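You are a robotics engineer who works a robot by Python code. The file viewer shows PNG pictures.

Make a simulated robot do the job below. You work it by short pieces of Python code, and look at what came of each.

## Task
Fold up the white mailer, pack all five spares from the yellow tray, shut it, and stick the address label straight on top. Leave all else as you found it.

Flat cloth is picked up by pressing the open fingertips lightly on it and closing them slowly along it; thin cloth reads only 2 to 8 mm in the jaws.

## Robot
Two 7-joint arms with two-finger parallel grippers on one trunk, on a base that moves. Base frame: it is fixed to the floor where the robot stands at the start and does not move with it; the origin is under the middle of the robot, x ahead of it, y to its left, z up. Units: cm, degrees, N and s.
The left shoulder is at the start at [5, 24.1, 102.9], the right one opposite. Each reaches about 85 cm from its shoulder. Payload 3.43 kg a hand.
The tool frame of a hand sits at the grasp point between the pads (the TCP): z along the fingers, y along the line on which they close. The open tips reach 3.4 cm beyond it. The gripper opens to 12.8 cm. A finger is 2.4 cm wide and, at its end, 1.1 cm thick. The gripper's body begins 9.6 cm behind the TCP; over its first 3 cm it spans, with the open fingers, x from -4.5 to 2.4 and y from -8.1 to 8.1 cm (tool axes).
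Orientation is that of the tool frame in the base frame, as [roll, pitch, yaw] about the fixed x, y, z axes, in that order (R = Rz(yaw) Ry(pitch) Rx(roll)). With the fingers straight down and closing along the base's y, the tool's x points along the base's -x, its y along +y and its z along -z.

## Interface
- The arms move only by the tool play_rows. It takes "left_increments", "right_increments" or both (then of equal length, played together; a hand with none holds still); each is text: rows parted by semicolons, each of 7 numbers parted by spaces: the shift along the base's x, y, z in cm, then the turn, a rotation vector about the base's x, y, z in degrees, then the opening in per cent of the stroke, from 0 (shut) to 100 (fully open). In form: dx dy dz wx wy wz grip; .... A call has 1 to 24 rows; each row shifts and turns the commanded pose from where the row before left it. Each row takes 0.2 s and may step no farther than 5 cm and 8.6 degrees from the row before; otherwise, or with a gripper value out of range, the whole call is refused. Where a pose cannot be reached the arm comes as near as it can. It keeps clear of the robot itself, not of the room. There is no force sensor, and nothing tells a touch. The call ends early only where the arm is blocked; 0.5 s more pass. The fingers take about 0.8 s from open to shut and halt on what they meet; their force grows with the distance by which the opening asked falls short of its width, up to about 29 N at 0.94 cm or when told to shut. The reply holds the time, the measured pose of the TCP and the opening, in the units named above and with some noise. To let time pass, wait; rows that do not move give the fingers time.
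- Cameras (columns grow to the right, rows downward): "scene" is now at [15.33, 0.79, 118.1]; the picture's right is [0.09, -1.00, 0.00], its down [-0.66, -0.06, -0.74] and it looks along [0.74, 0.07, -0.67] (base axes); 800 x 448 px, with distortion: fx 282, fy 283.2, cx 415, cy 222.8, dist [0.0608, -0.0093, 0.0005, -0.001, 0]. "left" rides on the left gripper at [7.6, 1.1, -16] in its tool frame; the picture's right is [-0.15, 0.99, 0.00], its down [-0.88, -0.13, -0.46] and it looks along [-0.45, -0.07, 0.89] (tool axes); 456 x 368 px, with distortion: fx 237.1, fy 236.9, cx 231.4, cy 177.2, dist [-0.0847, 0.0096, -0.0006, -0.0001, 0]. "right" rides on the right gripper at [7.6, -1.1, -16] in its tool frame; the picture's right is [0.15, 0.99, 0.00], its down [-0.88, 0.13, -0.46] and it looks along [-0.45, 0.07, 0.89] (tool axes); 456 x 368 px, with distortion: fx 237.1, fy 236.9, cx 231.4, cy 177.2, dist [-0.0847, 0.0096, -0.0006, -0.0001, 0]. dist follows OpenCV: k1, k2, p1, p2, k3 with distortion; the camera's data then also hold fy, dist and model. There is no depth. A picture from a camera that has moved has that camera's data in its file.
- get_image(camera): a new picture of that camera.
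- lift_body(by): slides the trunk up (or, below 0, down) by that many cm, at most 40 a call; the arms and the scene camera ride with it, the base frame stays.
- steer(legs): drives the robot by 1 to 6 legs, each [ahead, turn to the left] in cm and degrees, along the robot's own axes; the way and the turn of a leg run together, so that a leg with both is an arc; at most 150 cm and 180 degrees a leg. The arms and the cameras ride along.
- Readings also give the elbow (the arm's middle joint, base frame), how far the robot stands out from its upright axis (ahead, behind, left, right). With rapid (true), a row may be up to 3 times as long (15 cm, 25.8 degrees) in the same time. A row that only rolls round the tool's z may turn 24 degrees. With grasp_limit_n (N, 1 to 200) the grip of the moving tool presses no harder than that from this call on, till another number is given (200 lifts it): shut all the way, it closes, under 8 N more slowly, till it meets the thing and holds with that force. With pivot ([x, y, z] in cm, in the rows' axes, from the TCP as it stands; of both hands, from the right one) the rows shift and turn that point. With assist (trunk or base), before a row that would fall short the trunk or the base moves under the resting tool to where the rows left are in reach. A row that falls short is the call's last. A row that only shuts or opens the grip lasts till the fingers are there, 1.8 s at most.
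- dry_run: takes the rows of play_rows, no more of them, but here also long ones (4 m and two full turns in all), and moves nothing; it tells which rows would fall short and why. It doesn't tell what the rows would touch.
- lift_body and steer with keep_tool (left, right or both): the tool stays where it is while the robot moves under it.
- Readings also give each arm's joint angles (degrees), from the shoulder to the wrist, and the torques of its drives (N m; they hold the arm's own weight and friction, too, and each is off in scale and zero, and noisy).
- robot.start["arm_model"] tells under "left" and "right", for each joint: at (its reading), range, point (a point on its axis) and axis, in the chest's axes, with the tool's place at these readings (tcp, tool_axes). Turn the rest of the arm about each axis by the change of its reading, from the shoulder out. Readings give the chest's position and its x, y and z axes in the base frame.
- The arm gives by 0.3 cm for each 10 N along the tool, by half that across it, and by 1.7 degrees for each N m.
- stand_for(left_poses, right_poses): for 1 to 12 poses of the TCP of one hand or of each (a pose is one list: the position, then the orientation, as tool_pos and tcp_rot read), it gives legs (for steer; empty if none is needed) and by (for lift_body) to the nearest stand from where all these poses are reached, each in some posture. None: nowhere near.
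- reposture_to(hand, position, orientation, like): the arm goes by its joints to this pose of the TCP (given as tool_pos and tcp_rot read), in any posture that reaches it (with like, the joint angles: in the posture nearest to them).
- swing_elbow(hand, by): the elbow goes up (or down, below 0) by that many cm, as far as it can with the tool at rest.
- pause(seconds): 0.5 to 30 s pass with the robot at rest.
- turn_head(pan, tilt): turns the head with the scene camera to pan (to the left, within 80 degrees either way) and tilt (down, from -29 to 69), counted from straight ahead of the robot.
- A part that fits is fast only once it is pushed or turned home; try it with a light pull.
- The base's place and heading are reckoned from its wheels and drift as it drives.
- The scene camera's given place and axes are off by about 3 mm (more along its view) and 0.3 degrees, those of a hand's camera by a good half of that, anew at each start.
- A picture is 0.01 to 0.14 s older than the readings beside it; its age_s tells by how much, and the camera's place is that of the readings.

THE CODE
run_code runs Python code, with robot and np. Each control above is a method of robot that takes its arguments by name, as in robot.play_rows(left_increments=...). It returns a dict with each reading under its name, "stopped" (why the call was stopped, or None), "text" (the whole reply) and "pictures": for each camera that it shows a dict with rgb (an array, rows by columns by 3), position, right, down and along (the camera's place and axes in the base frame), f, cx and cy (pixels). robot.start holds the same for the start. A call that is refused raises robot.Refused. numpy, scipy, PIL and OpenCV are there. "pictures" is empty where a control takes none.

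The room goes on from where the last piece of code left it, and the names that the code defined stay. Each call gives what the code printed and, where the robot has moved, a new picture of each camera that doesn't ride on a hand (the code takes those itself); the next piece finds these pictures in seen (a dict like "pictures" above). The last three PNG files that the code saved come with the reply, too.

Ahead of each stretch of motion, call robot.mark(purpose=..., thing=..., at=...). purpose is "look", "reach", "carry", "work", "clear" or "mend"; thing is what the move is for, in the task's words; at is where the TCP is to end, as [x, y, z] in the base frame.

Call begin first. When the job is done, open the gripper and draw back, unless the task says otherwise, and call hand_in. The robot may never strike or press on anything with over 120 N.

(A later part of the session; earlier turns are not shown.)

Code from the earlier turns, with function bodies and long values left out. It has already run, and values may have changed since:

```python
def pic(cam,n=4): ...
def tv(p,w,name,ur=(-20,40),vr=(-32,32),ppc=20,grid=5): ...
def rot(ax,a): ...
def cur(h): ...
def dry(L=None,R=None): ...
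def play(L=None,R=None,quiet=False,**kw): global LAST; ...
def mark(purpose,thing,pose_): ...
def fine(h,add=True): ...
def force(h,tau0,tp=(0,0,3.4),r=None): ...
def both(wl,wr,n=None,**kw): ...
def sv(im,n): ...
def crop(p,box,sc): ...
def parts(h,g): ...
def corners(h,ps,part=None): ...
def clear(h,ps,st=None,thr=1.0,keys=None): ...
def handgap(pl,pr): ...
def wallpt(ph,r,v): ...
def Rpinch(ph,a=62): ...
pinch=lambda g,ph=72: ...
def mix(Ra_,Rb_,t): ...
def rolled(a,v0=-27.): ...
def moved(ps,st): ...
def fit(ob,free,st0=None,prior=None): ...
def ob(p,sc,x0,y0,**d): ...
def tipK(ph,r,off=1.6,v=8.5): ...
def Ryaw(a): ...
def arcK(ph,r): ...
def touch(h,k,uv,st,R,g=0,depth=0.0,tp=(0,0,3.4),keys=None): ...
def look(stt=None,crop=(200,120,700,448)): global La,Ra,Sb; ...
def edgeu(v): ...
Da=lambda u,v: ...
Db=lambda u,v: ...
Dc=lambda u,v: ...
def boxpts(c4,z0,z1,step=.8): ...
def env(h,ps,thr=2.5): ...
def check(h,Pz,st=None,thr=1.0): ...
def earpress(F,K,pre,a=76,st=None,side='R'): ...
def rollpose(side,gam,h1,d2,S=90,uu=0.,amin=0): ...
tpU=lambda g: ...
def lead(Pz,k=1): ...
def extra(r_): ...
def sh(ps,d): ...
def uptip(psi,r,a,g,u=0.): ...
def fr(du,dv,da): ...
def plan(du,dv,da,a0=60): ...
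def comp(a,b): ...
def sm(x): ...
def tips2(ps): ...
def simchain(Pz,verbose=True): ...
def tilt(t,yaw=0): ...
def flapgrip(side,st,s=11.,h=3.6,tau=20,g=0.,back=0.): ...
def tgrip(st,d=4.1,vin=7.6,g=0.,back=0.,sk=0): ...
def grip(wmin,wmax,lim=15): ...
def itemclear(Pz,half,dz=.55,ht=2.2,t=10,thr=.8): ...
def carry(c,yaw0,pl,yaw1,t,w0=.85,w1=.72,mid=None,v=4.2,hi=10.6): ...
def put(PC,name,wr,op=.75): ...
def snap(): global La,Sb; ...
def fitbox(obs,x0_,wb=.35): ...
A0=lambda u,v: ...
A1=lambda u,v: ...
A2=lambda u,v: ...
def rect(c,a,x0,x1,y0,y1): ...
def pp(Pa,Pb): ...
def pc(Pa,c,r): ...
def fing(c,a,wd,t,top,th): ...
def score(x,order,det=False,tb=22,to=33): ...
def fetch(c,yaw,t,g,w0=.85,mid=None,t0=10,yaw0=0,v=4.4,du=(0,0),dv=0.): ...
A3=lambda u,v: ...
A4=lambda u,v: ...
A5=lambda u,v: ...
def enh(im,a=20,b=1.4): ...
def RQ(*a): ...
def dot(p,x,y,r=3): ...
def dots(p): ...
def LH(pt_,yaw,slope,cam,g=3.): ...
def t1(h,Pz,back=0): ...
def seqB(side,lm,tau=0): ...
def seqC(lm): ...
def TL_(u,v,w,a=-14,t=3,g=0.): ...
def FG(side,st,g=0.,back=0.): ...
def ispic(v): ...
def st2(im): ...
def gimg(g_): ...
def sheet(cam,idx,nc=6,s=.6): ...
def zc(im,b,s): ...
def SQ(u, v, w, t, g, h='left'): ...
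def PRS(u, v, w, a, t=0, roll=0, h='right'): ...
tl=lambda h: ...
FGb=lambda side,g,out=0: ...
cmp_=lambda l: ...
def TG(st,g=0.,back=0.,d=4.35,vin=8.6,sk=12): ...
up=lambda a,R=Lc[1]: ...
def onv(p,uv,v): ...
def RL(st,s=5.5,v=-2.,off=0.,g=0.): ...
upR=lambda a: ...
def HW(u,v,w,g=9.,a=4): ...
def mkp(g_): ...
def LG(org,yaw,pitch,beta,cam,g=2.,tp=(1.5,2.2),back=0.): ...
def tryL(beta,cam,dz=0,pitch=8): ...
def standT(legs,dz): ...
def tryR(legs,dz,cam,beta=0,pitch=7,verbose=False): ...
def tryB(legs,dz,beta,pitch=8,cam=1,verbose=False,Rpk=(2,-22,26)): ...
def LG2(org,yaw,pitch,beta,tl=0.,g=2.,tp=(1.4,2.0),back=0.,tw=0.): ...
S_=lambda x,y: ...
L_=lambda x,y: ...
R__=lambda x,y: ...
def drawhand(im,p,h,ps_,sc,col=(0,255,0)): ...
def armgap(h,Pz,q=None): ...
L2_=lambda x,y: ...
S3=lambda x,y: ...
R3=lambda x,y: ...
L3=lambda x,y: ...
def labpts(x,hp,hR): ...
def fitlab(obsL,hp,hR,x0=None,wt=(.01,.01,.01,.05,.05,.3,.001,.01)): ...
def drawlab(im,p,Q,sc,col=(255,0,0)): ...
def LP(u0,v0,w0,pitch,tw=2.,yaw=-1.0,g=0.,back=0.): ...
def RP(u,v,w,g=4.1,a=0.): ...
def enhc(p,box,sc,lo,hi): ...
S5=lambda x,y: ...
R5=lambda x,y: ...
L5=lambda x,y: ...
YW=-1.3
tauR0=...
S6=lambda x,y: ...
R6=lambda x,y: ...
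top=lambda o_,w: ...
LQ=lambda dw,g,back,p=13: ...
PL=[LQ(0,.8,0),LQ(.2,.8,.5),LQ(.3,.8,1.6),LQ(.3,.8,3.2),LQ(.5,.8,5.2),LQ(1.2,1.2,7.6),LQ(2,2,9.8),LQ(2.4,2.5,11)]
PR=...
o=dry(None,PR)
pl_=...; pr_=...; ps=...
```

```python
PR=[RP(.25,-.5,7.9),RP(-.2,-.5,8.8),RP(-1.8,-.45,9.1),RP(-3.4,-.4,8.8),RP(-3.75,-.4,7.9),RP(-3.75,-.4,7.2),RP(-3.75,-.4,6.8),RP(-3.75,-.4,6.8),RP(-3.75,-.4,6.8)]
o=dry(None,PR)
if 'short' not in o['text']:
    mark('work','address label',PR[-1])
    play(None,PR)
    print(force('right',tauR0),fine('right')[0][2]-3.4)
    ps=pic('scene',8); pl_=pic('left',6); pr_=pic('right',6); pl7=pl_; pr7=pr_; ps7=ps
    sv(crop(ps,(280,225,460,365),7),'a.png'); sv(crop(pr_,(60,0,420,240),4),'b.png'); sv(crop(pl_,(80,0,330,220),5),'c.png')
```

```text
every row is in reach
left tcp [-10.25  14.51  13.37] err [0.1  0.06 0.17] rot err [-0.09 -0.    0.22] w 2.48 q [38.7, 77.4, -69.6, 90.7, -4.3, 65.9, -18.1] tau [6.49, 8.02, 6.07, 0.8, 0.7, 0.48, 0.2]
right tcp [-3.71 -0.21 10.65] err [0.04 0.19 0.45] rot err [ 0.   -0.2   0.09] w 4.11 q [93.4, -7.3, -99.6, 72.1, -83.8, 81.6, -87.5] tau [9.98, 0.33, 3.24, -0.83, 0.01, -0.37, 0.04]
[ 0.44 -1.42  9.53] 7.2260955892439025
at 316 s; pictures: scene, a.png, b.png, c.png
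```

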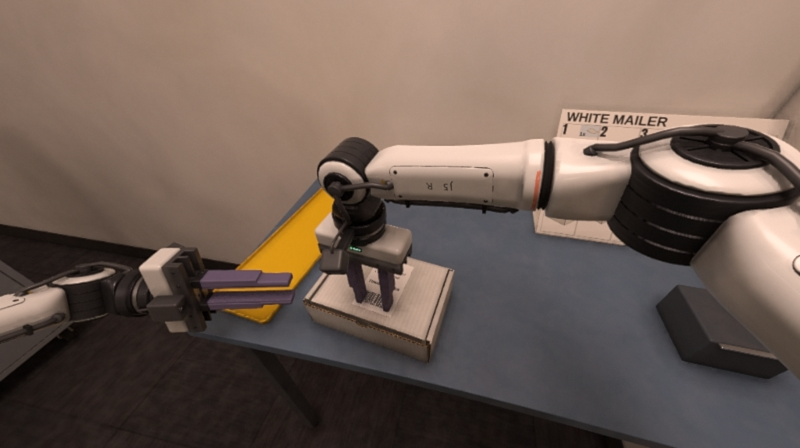

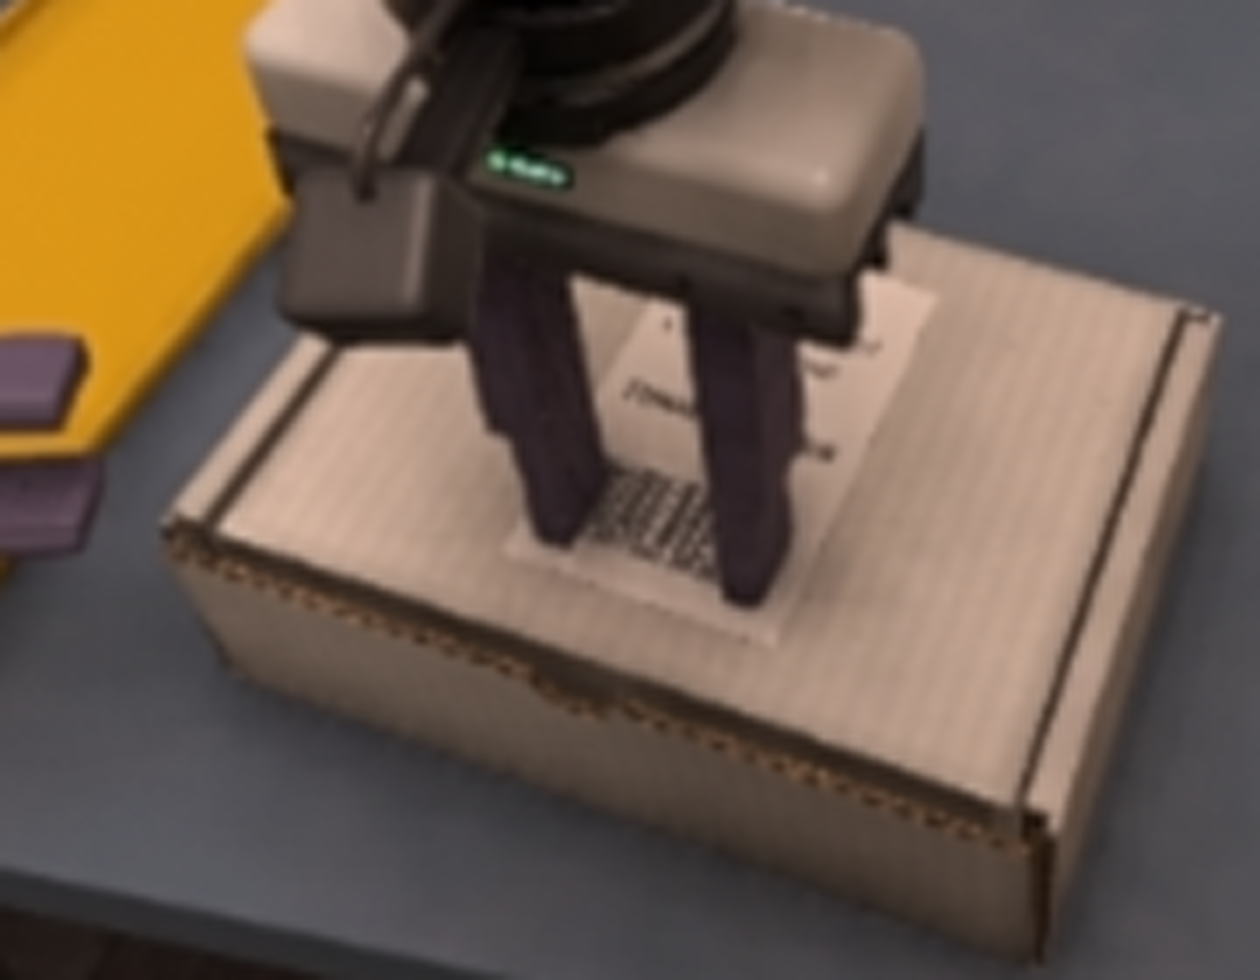

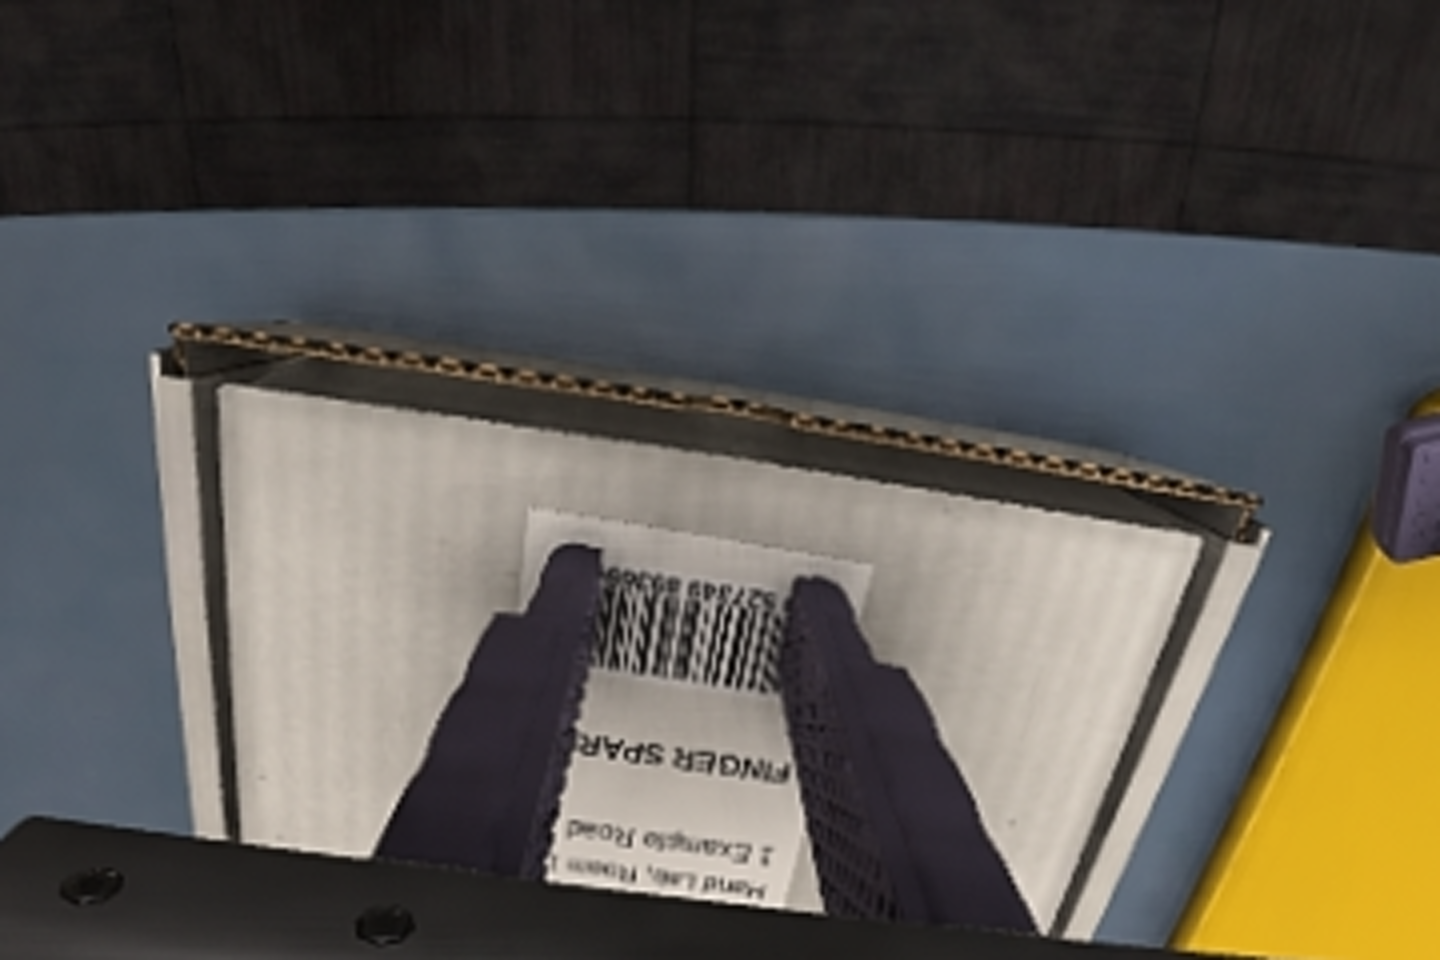

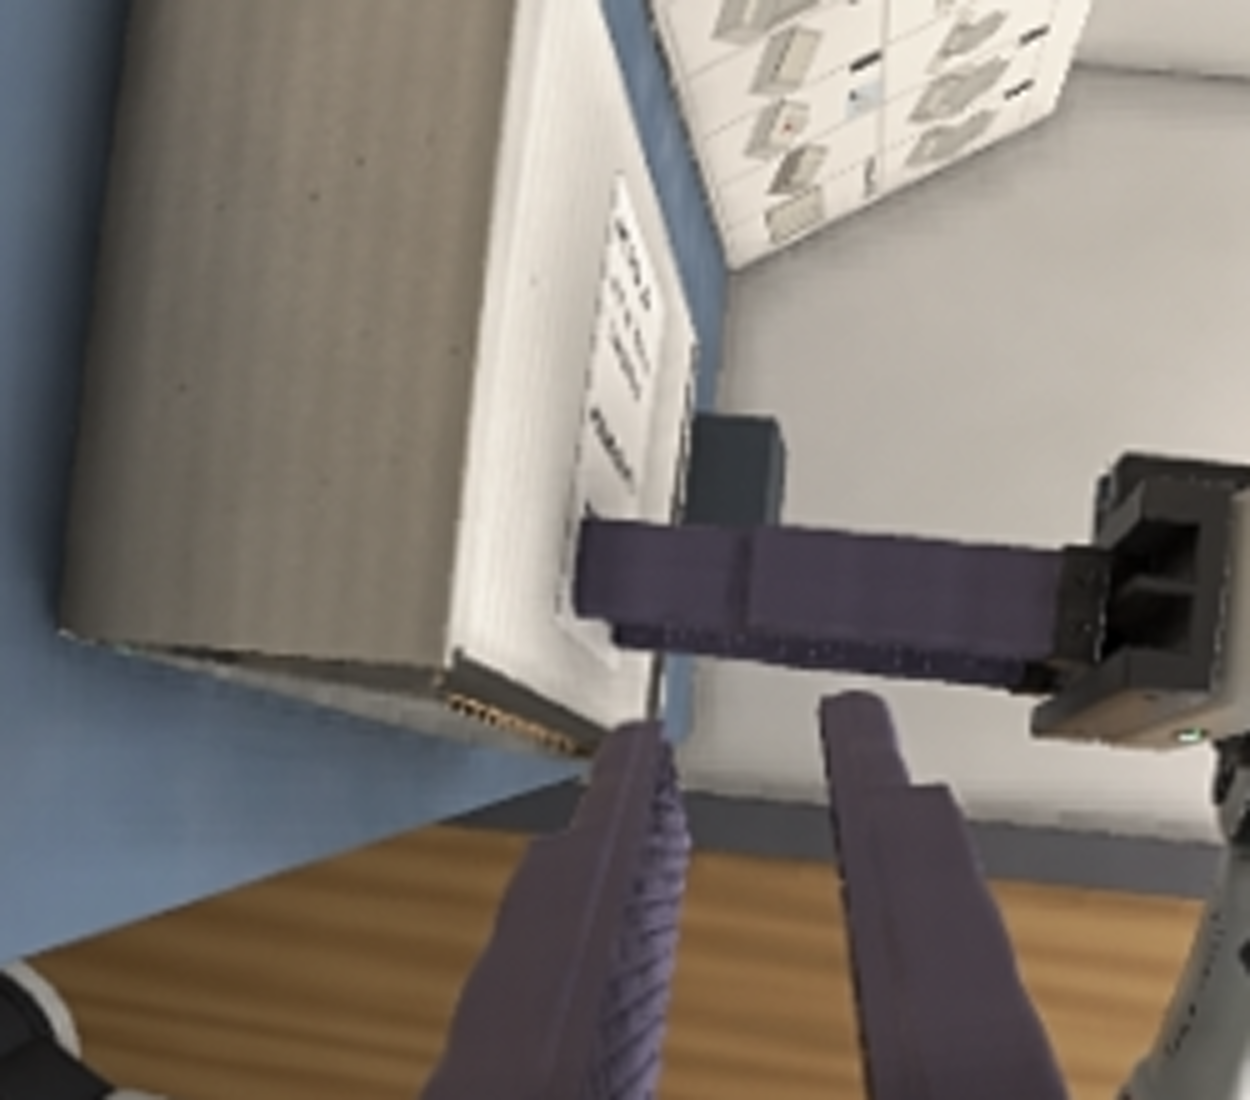

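```python
Lc=cur('left'); Rc0=cur('right')
Lend=(Lc[0]+[-3,3,10],rot(Lc[1][:,0],10)@Lc[1],12.8)
wl=[(Lc[0]+[-1.5,1.5,5],mix(Lc[1],Lend[1],.5),4.),Lend]
wr=[RP(-3.75,-.4,10.5),RP(-2,-7,23,g=12.8)]
PL,PR=both(wl,wr,n=8)
check('left',PL,thr=2.5); print([handgap(a,b) for a,b in zip(PL,PR)],[round(p_[0][2]-3.4,1) for p_ in PR],[round(float(p_[2]),1) for p_ in PR]); o=dry(PL,PR)
if 'short' not in o['text']:
    mark('clear','white mailer',PR[-1])
    play(PL,PR)
    ps=pic('scene',10); pl_=pic('left',6); pr_=pic('right',6); ps8,pl8,pr8=ps,pl_,pr_
    sv(crop(ps,(280,225,470,370),7),'a.png'); sv(np.hstack([crop(pl_,(0,0,456,368),2),crop(pr_,(0,0,456,368),2)]),'b.png'); tv(pr8,7.55,'c.png',ur=(-11,11),vr=(-15,15),ppc=40,grid=2)
```

```text
[7.6, 8.7, 9.6, 10.1, 10.8, 11.8, 13.1, 13.9] [np.float64(8.1), np.float64(10.6), np.float64(13.0), np.float64(15.4), np.float64(17.7), np.float64(19.9), np.float64(22.0), np.float64(23.0)] [4.1, 4.2, 5.8, 7.3, 8.9, 10.5, 12.0, 12.8]
every row is in reach
left tcp [-13.17  17.41  23.23] err [ 0.18 -0.05  0.03] rot err [0.22 0.03 0.36] w 12.76 q [47.5, 91.9, -62.0, 101.0, -13.1, 69.2, 2.2] tau [5.13, 6.96, 6.47, -0.3, 0.83, 0.18, 0.15]
right tcp [-1.94 -7.04 26.27] err [ 0.06 -0.04 -0.13] rot err [-0.1  -0.1   0.19] w 12.76 q [107.2, 5.5, -88.2, 81.0, -73.6, 96.0, -89.5] tau [13.01, 0.9, 5.72, -2.26, 0.06, 0.06, -0.06]
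at 318 s; pictures: scene, a.png, b.png, c.png
```

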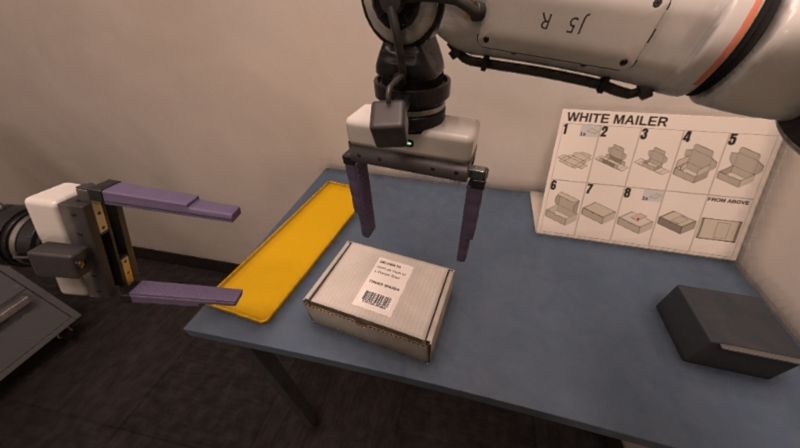

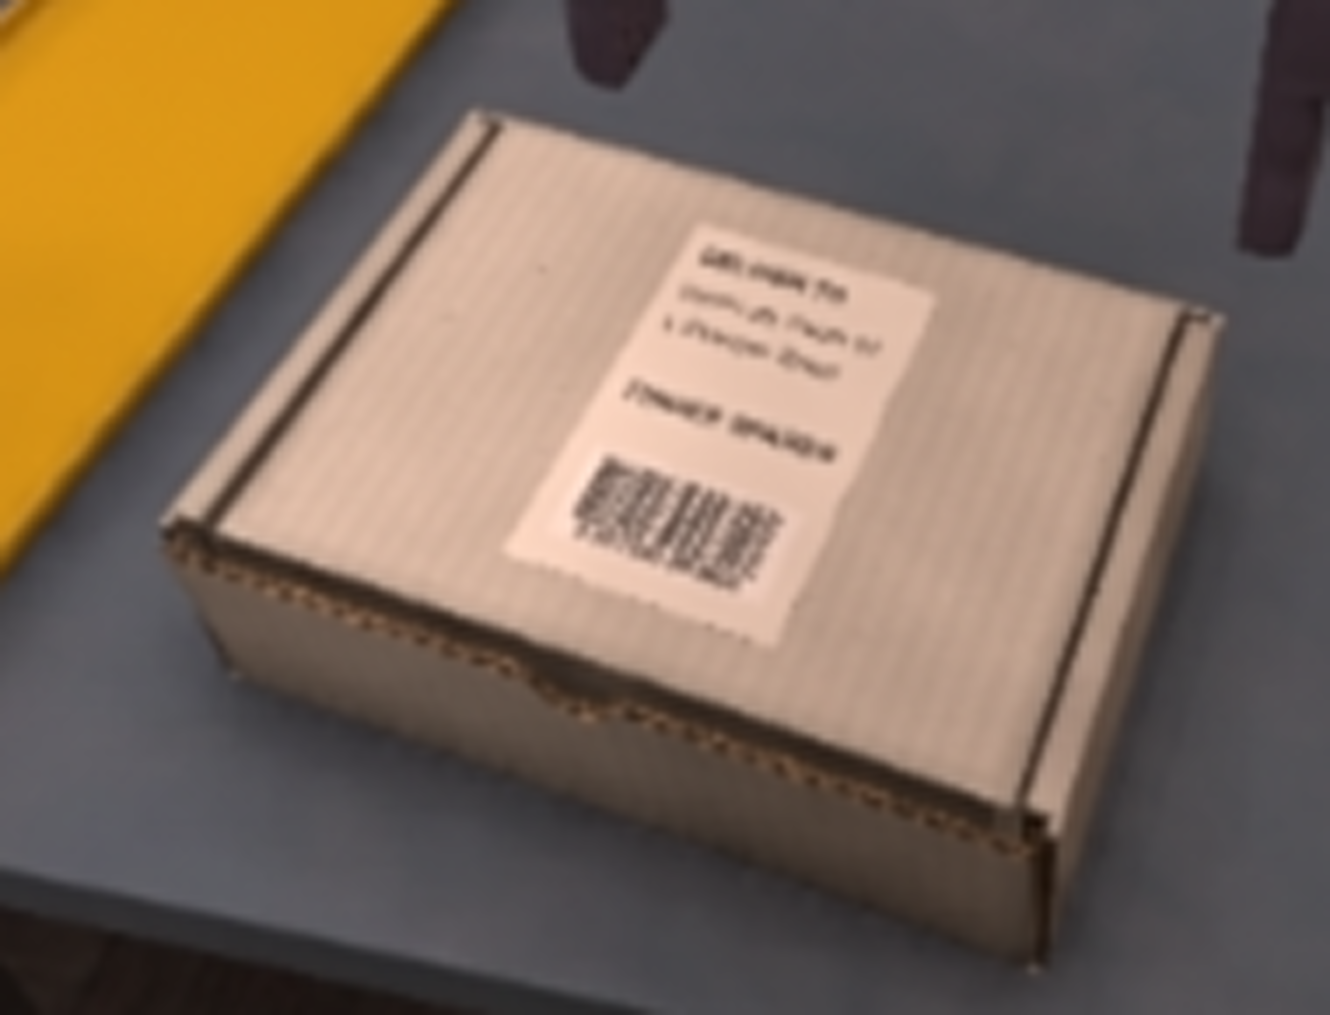

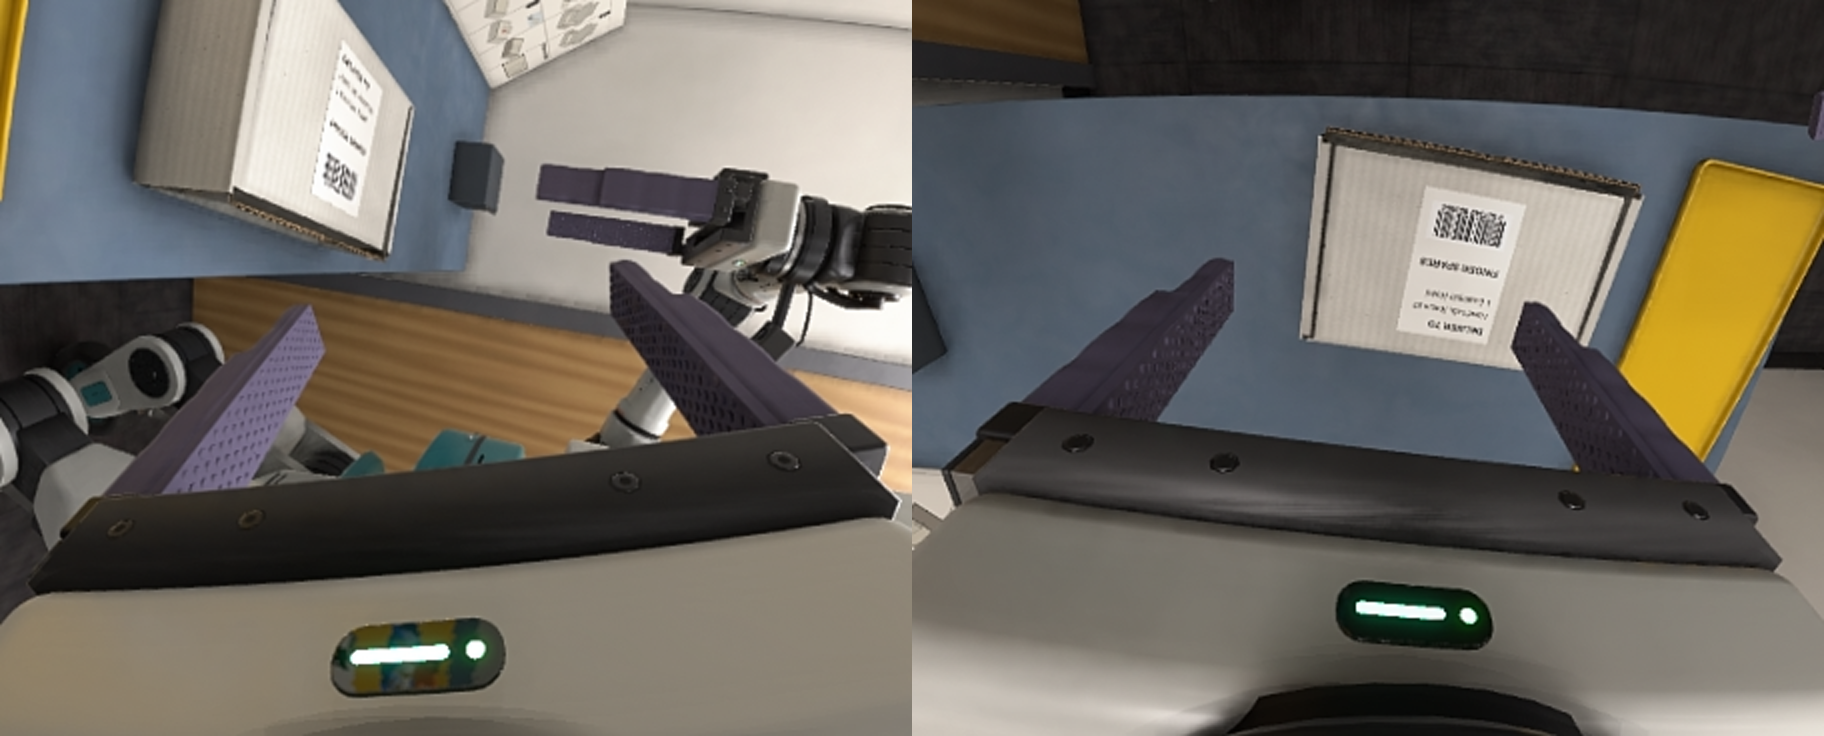

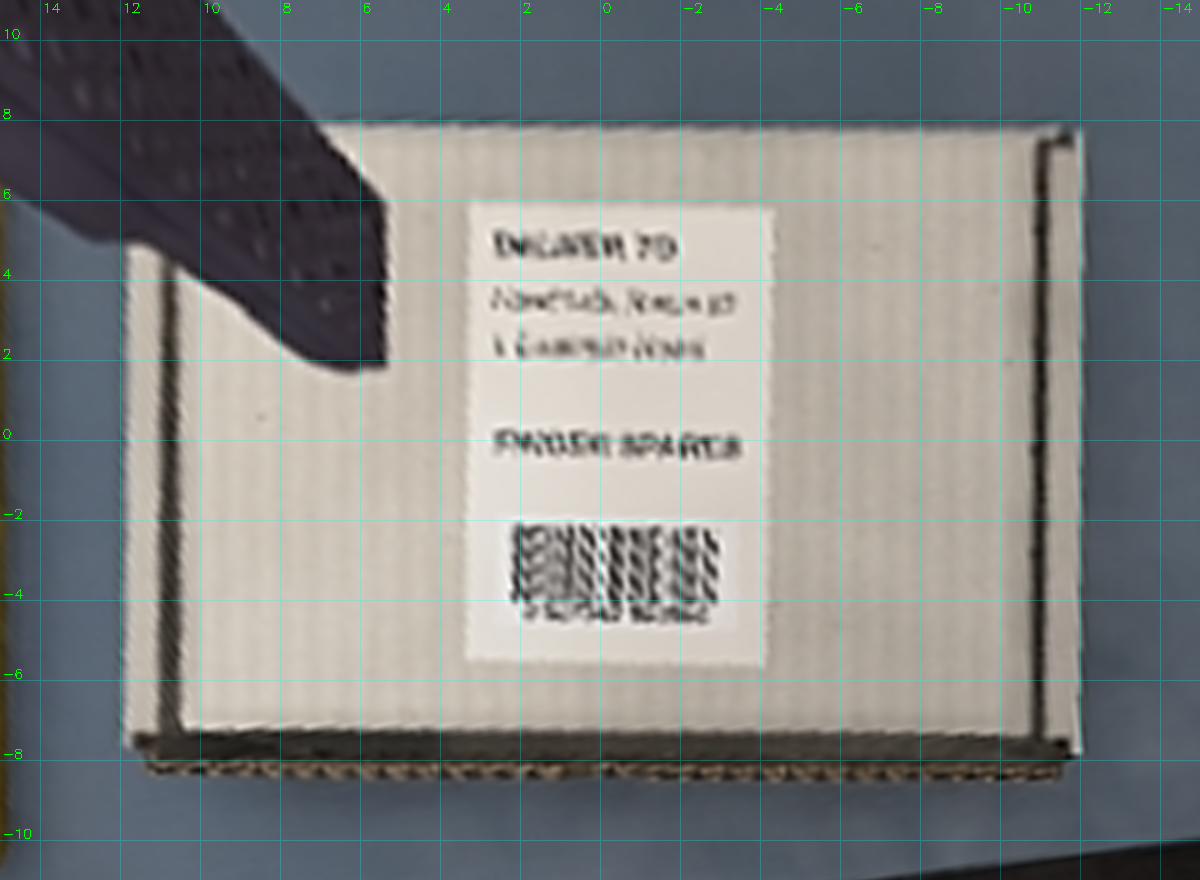

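```python
LAST=robot.pause(seconds=3)
ps9,pl9=pic('scene',10),pic('left',6)
d=np.abs(pl9['rgb'].astype(float)-pl8['rgb'].astype(float)).mean(2)[0:140,60:215]; print('left cam change: mean',d.mean().round(2),'max',d.max().round(1))
sv(np.hstack([crop(pl8,(60,0,215,140),5),crop(pl9,(60,0,215,140),5)]),'a.png')
p0=robot.start['pictures']['scene']
tv(p0,.5,'b.png',ur=(-20,52),vr=(-75,45),ppc=11,grid=10); tv(ps9,.5,'c.png',ur=(-20,52),vr=(-75,45),ppc=11,grid=10)
print(LAST['left_width'],LAST['right_width'])
```

```text
left cam change: mean 2.01 max 41.7
12.76 12.76
at 321 s; pictures: scene, a.png, b.png, c.png
```

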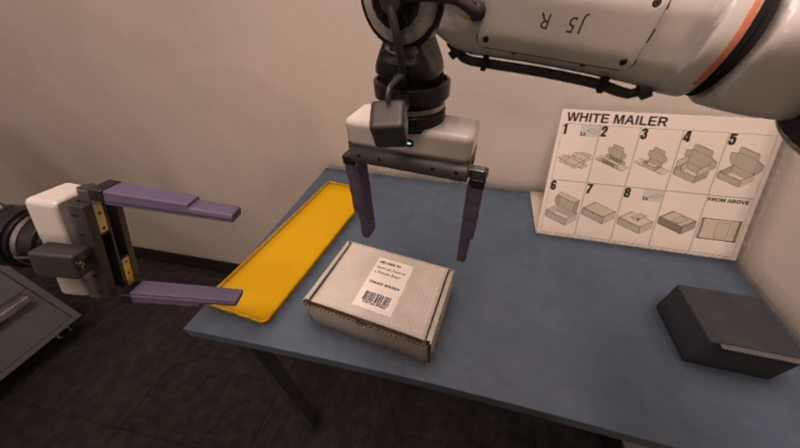

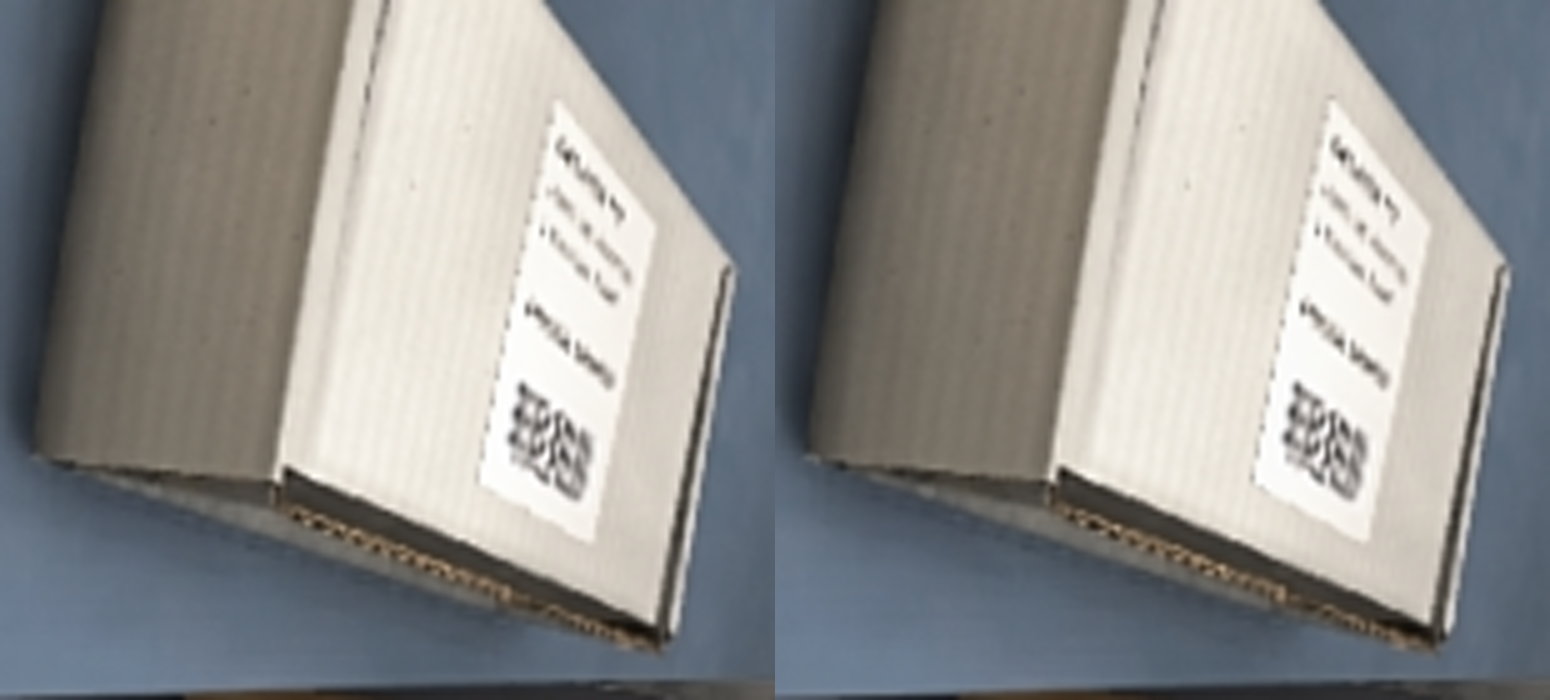

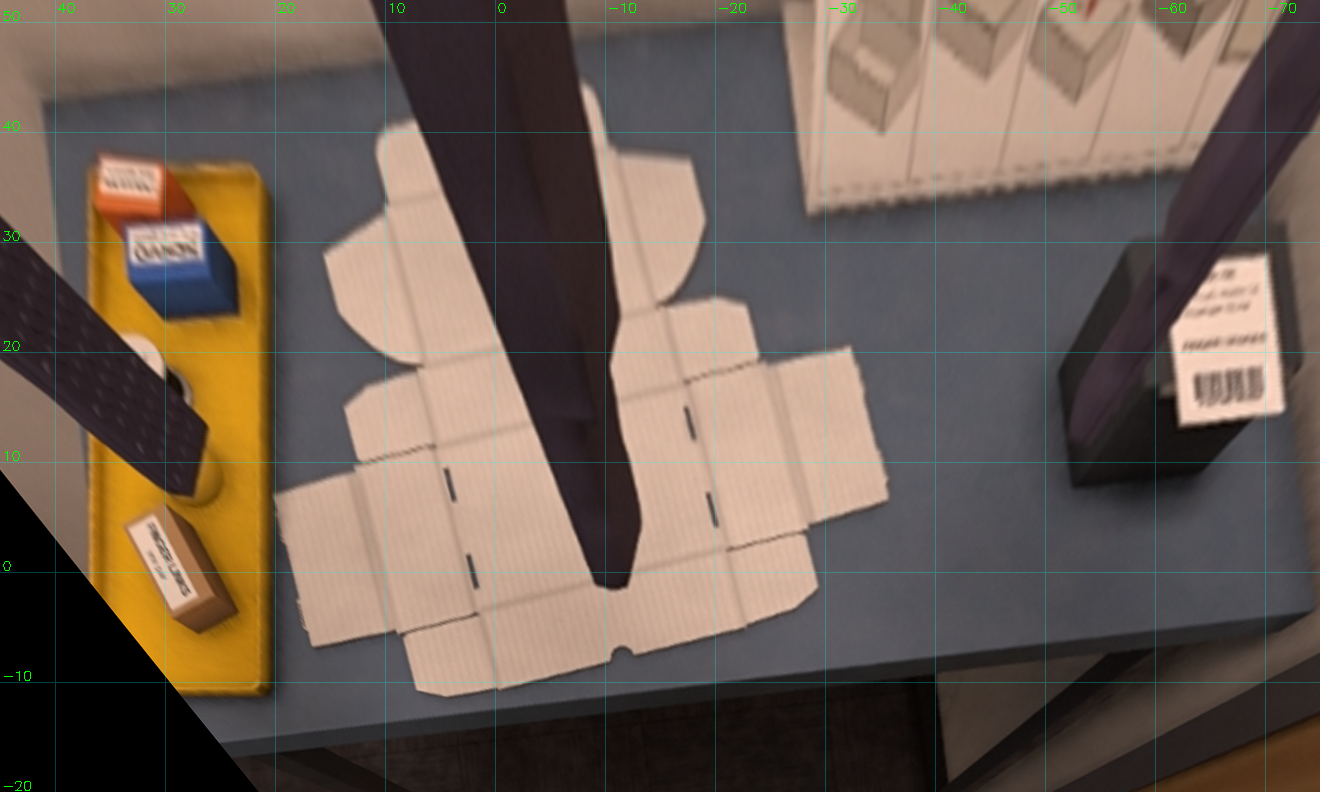

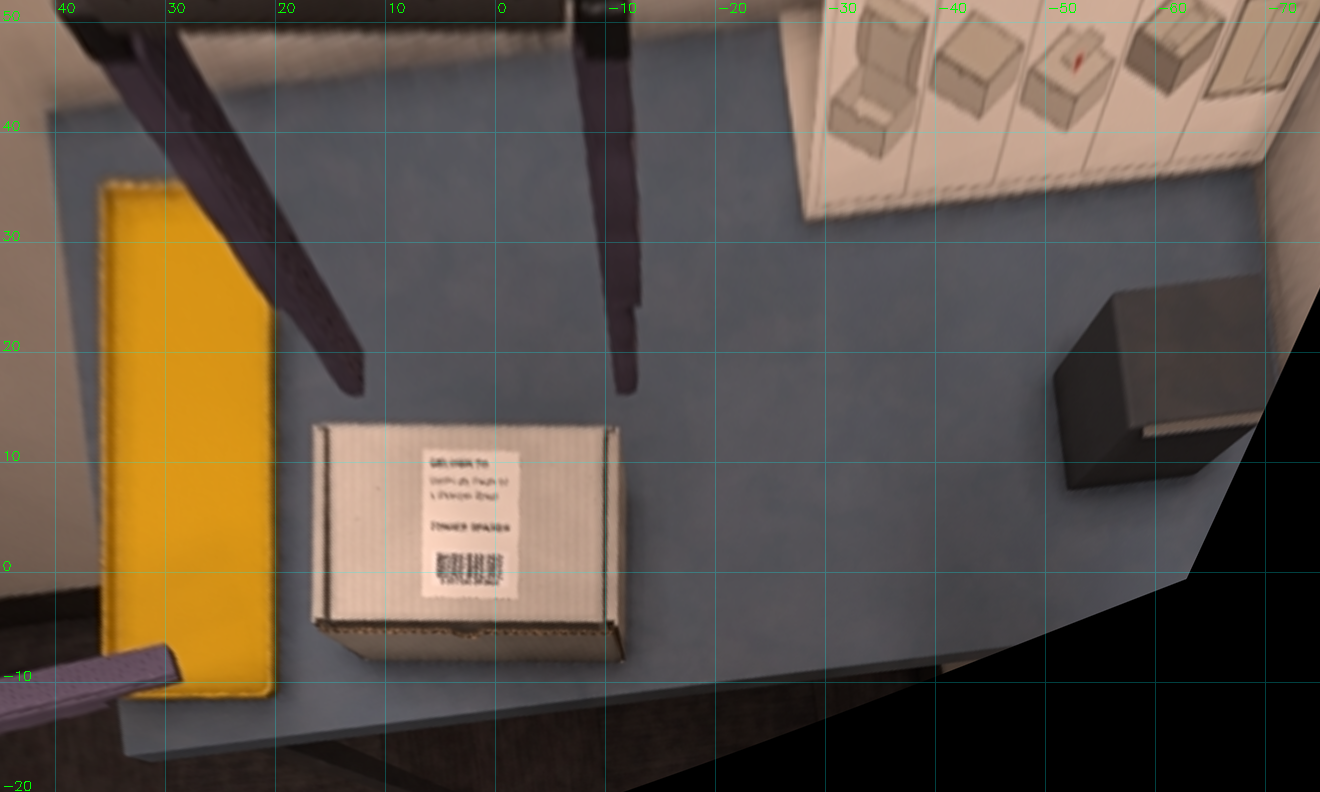

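Request:
hand_in()

```text
Handed in.
```

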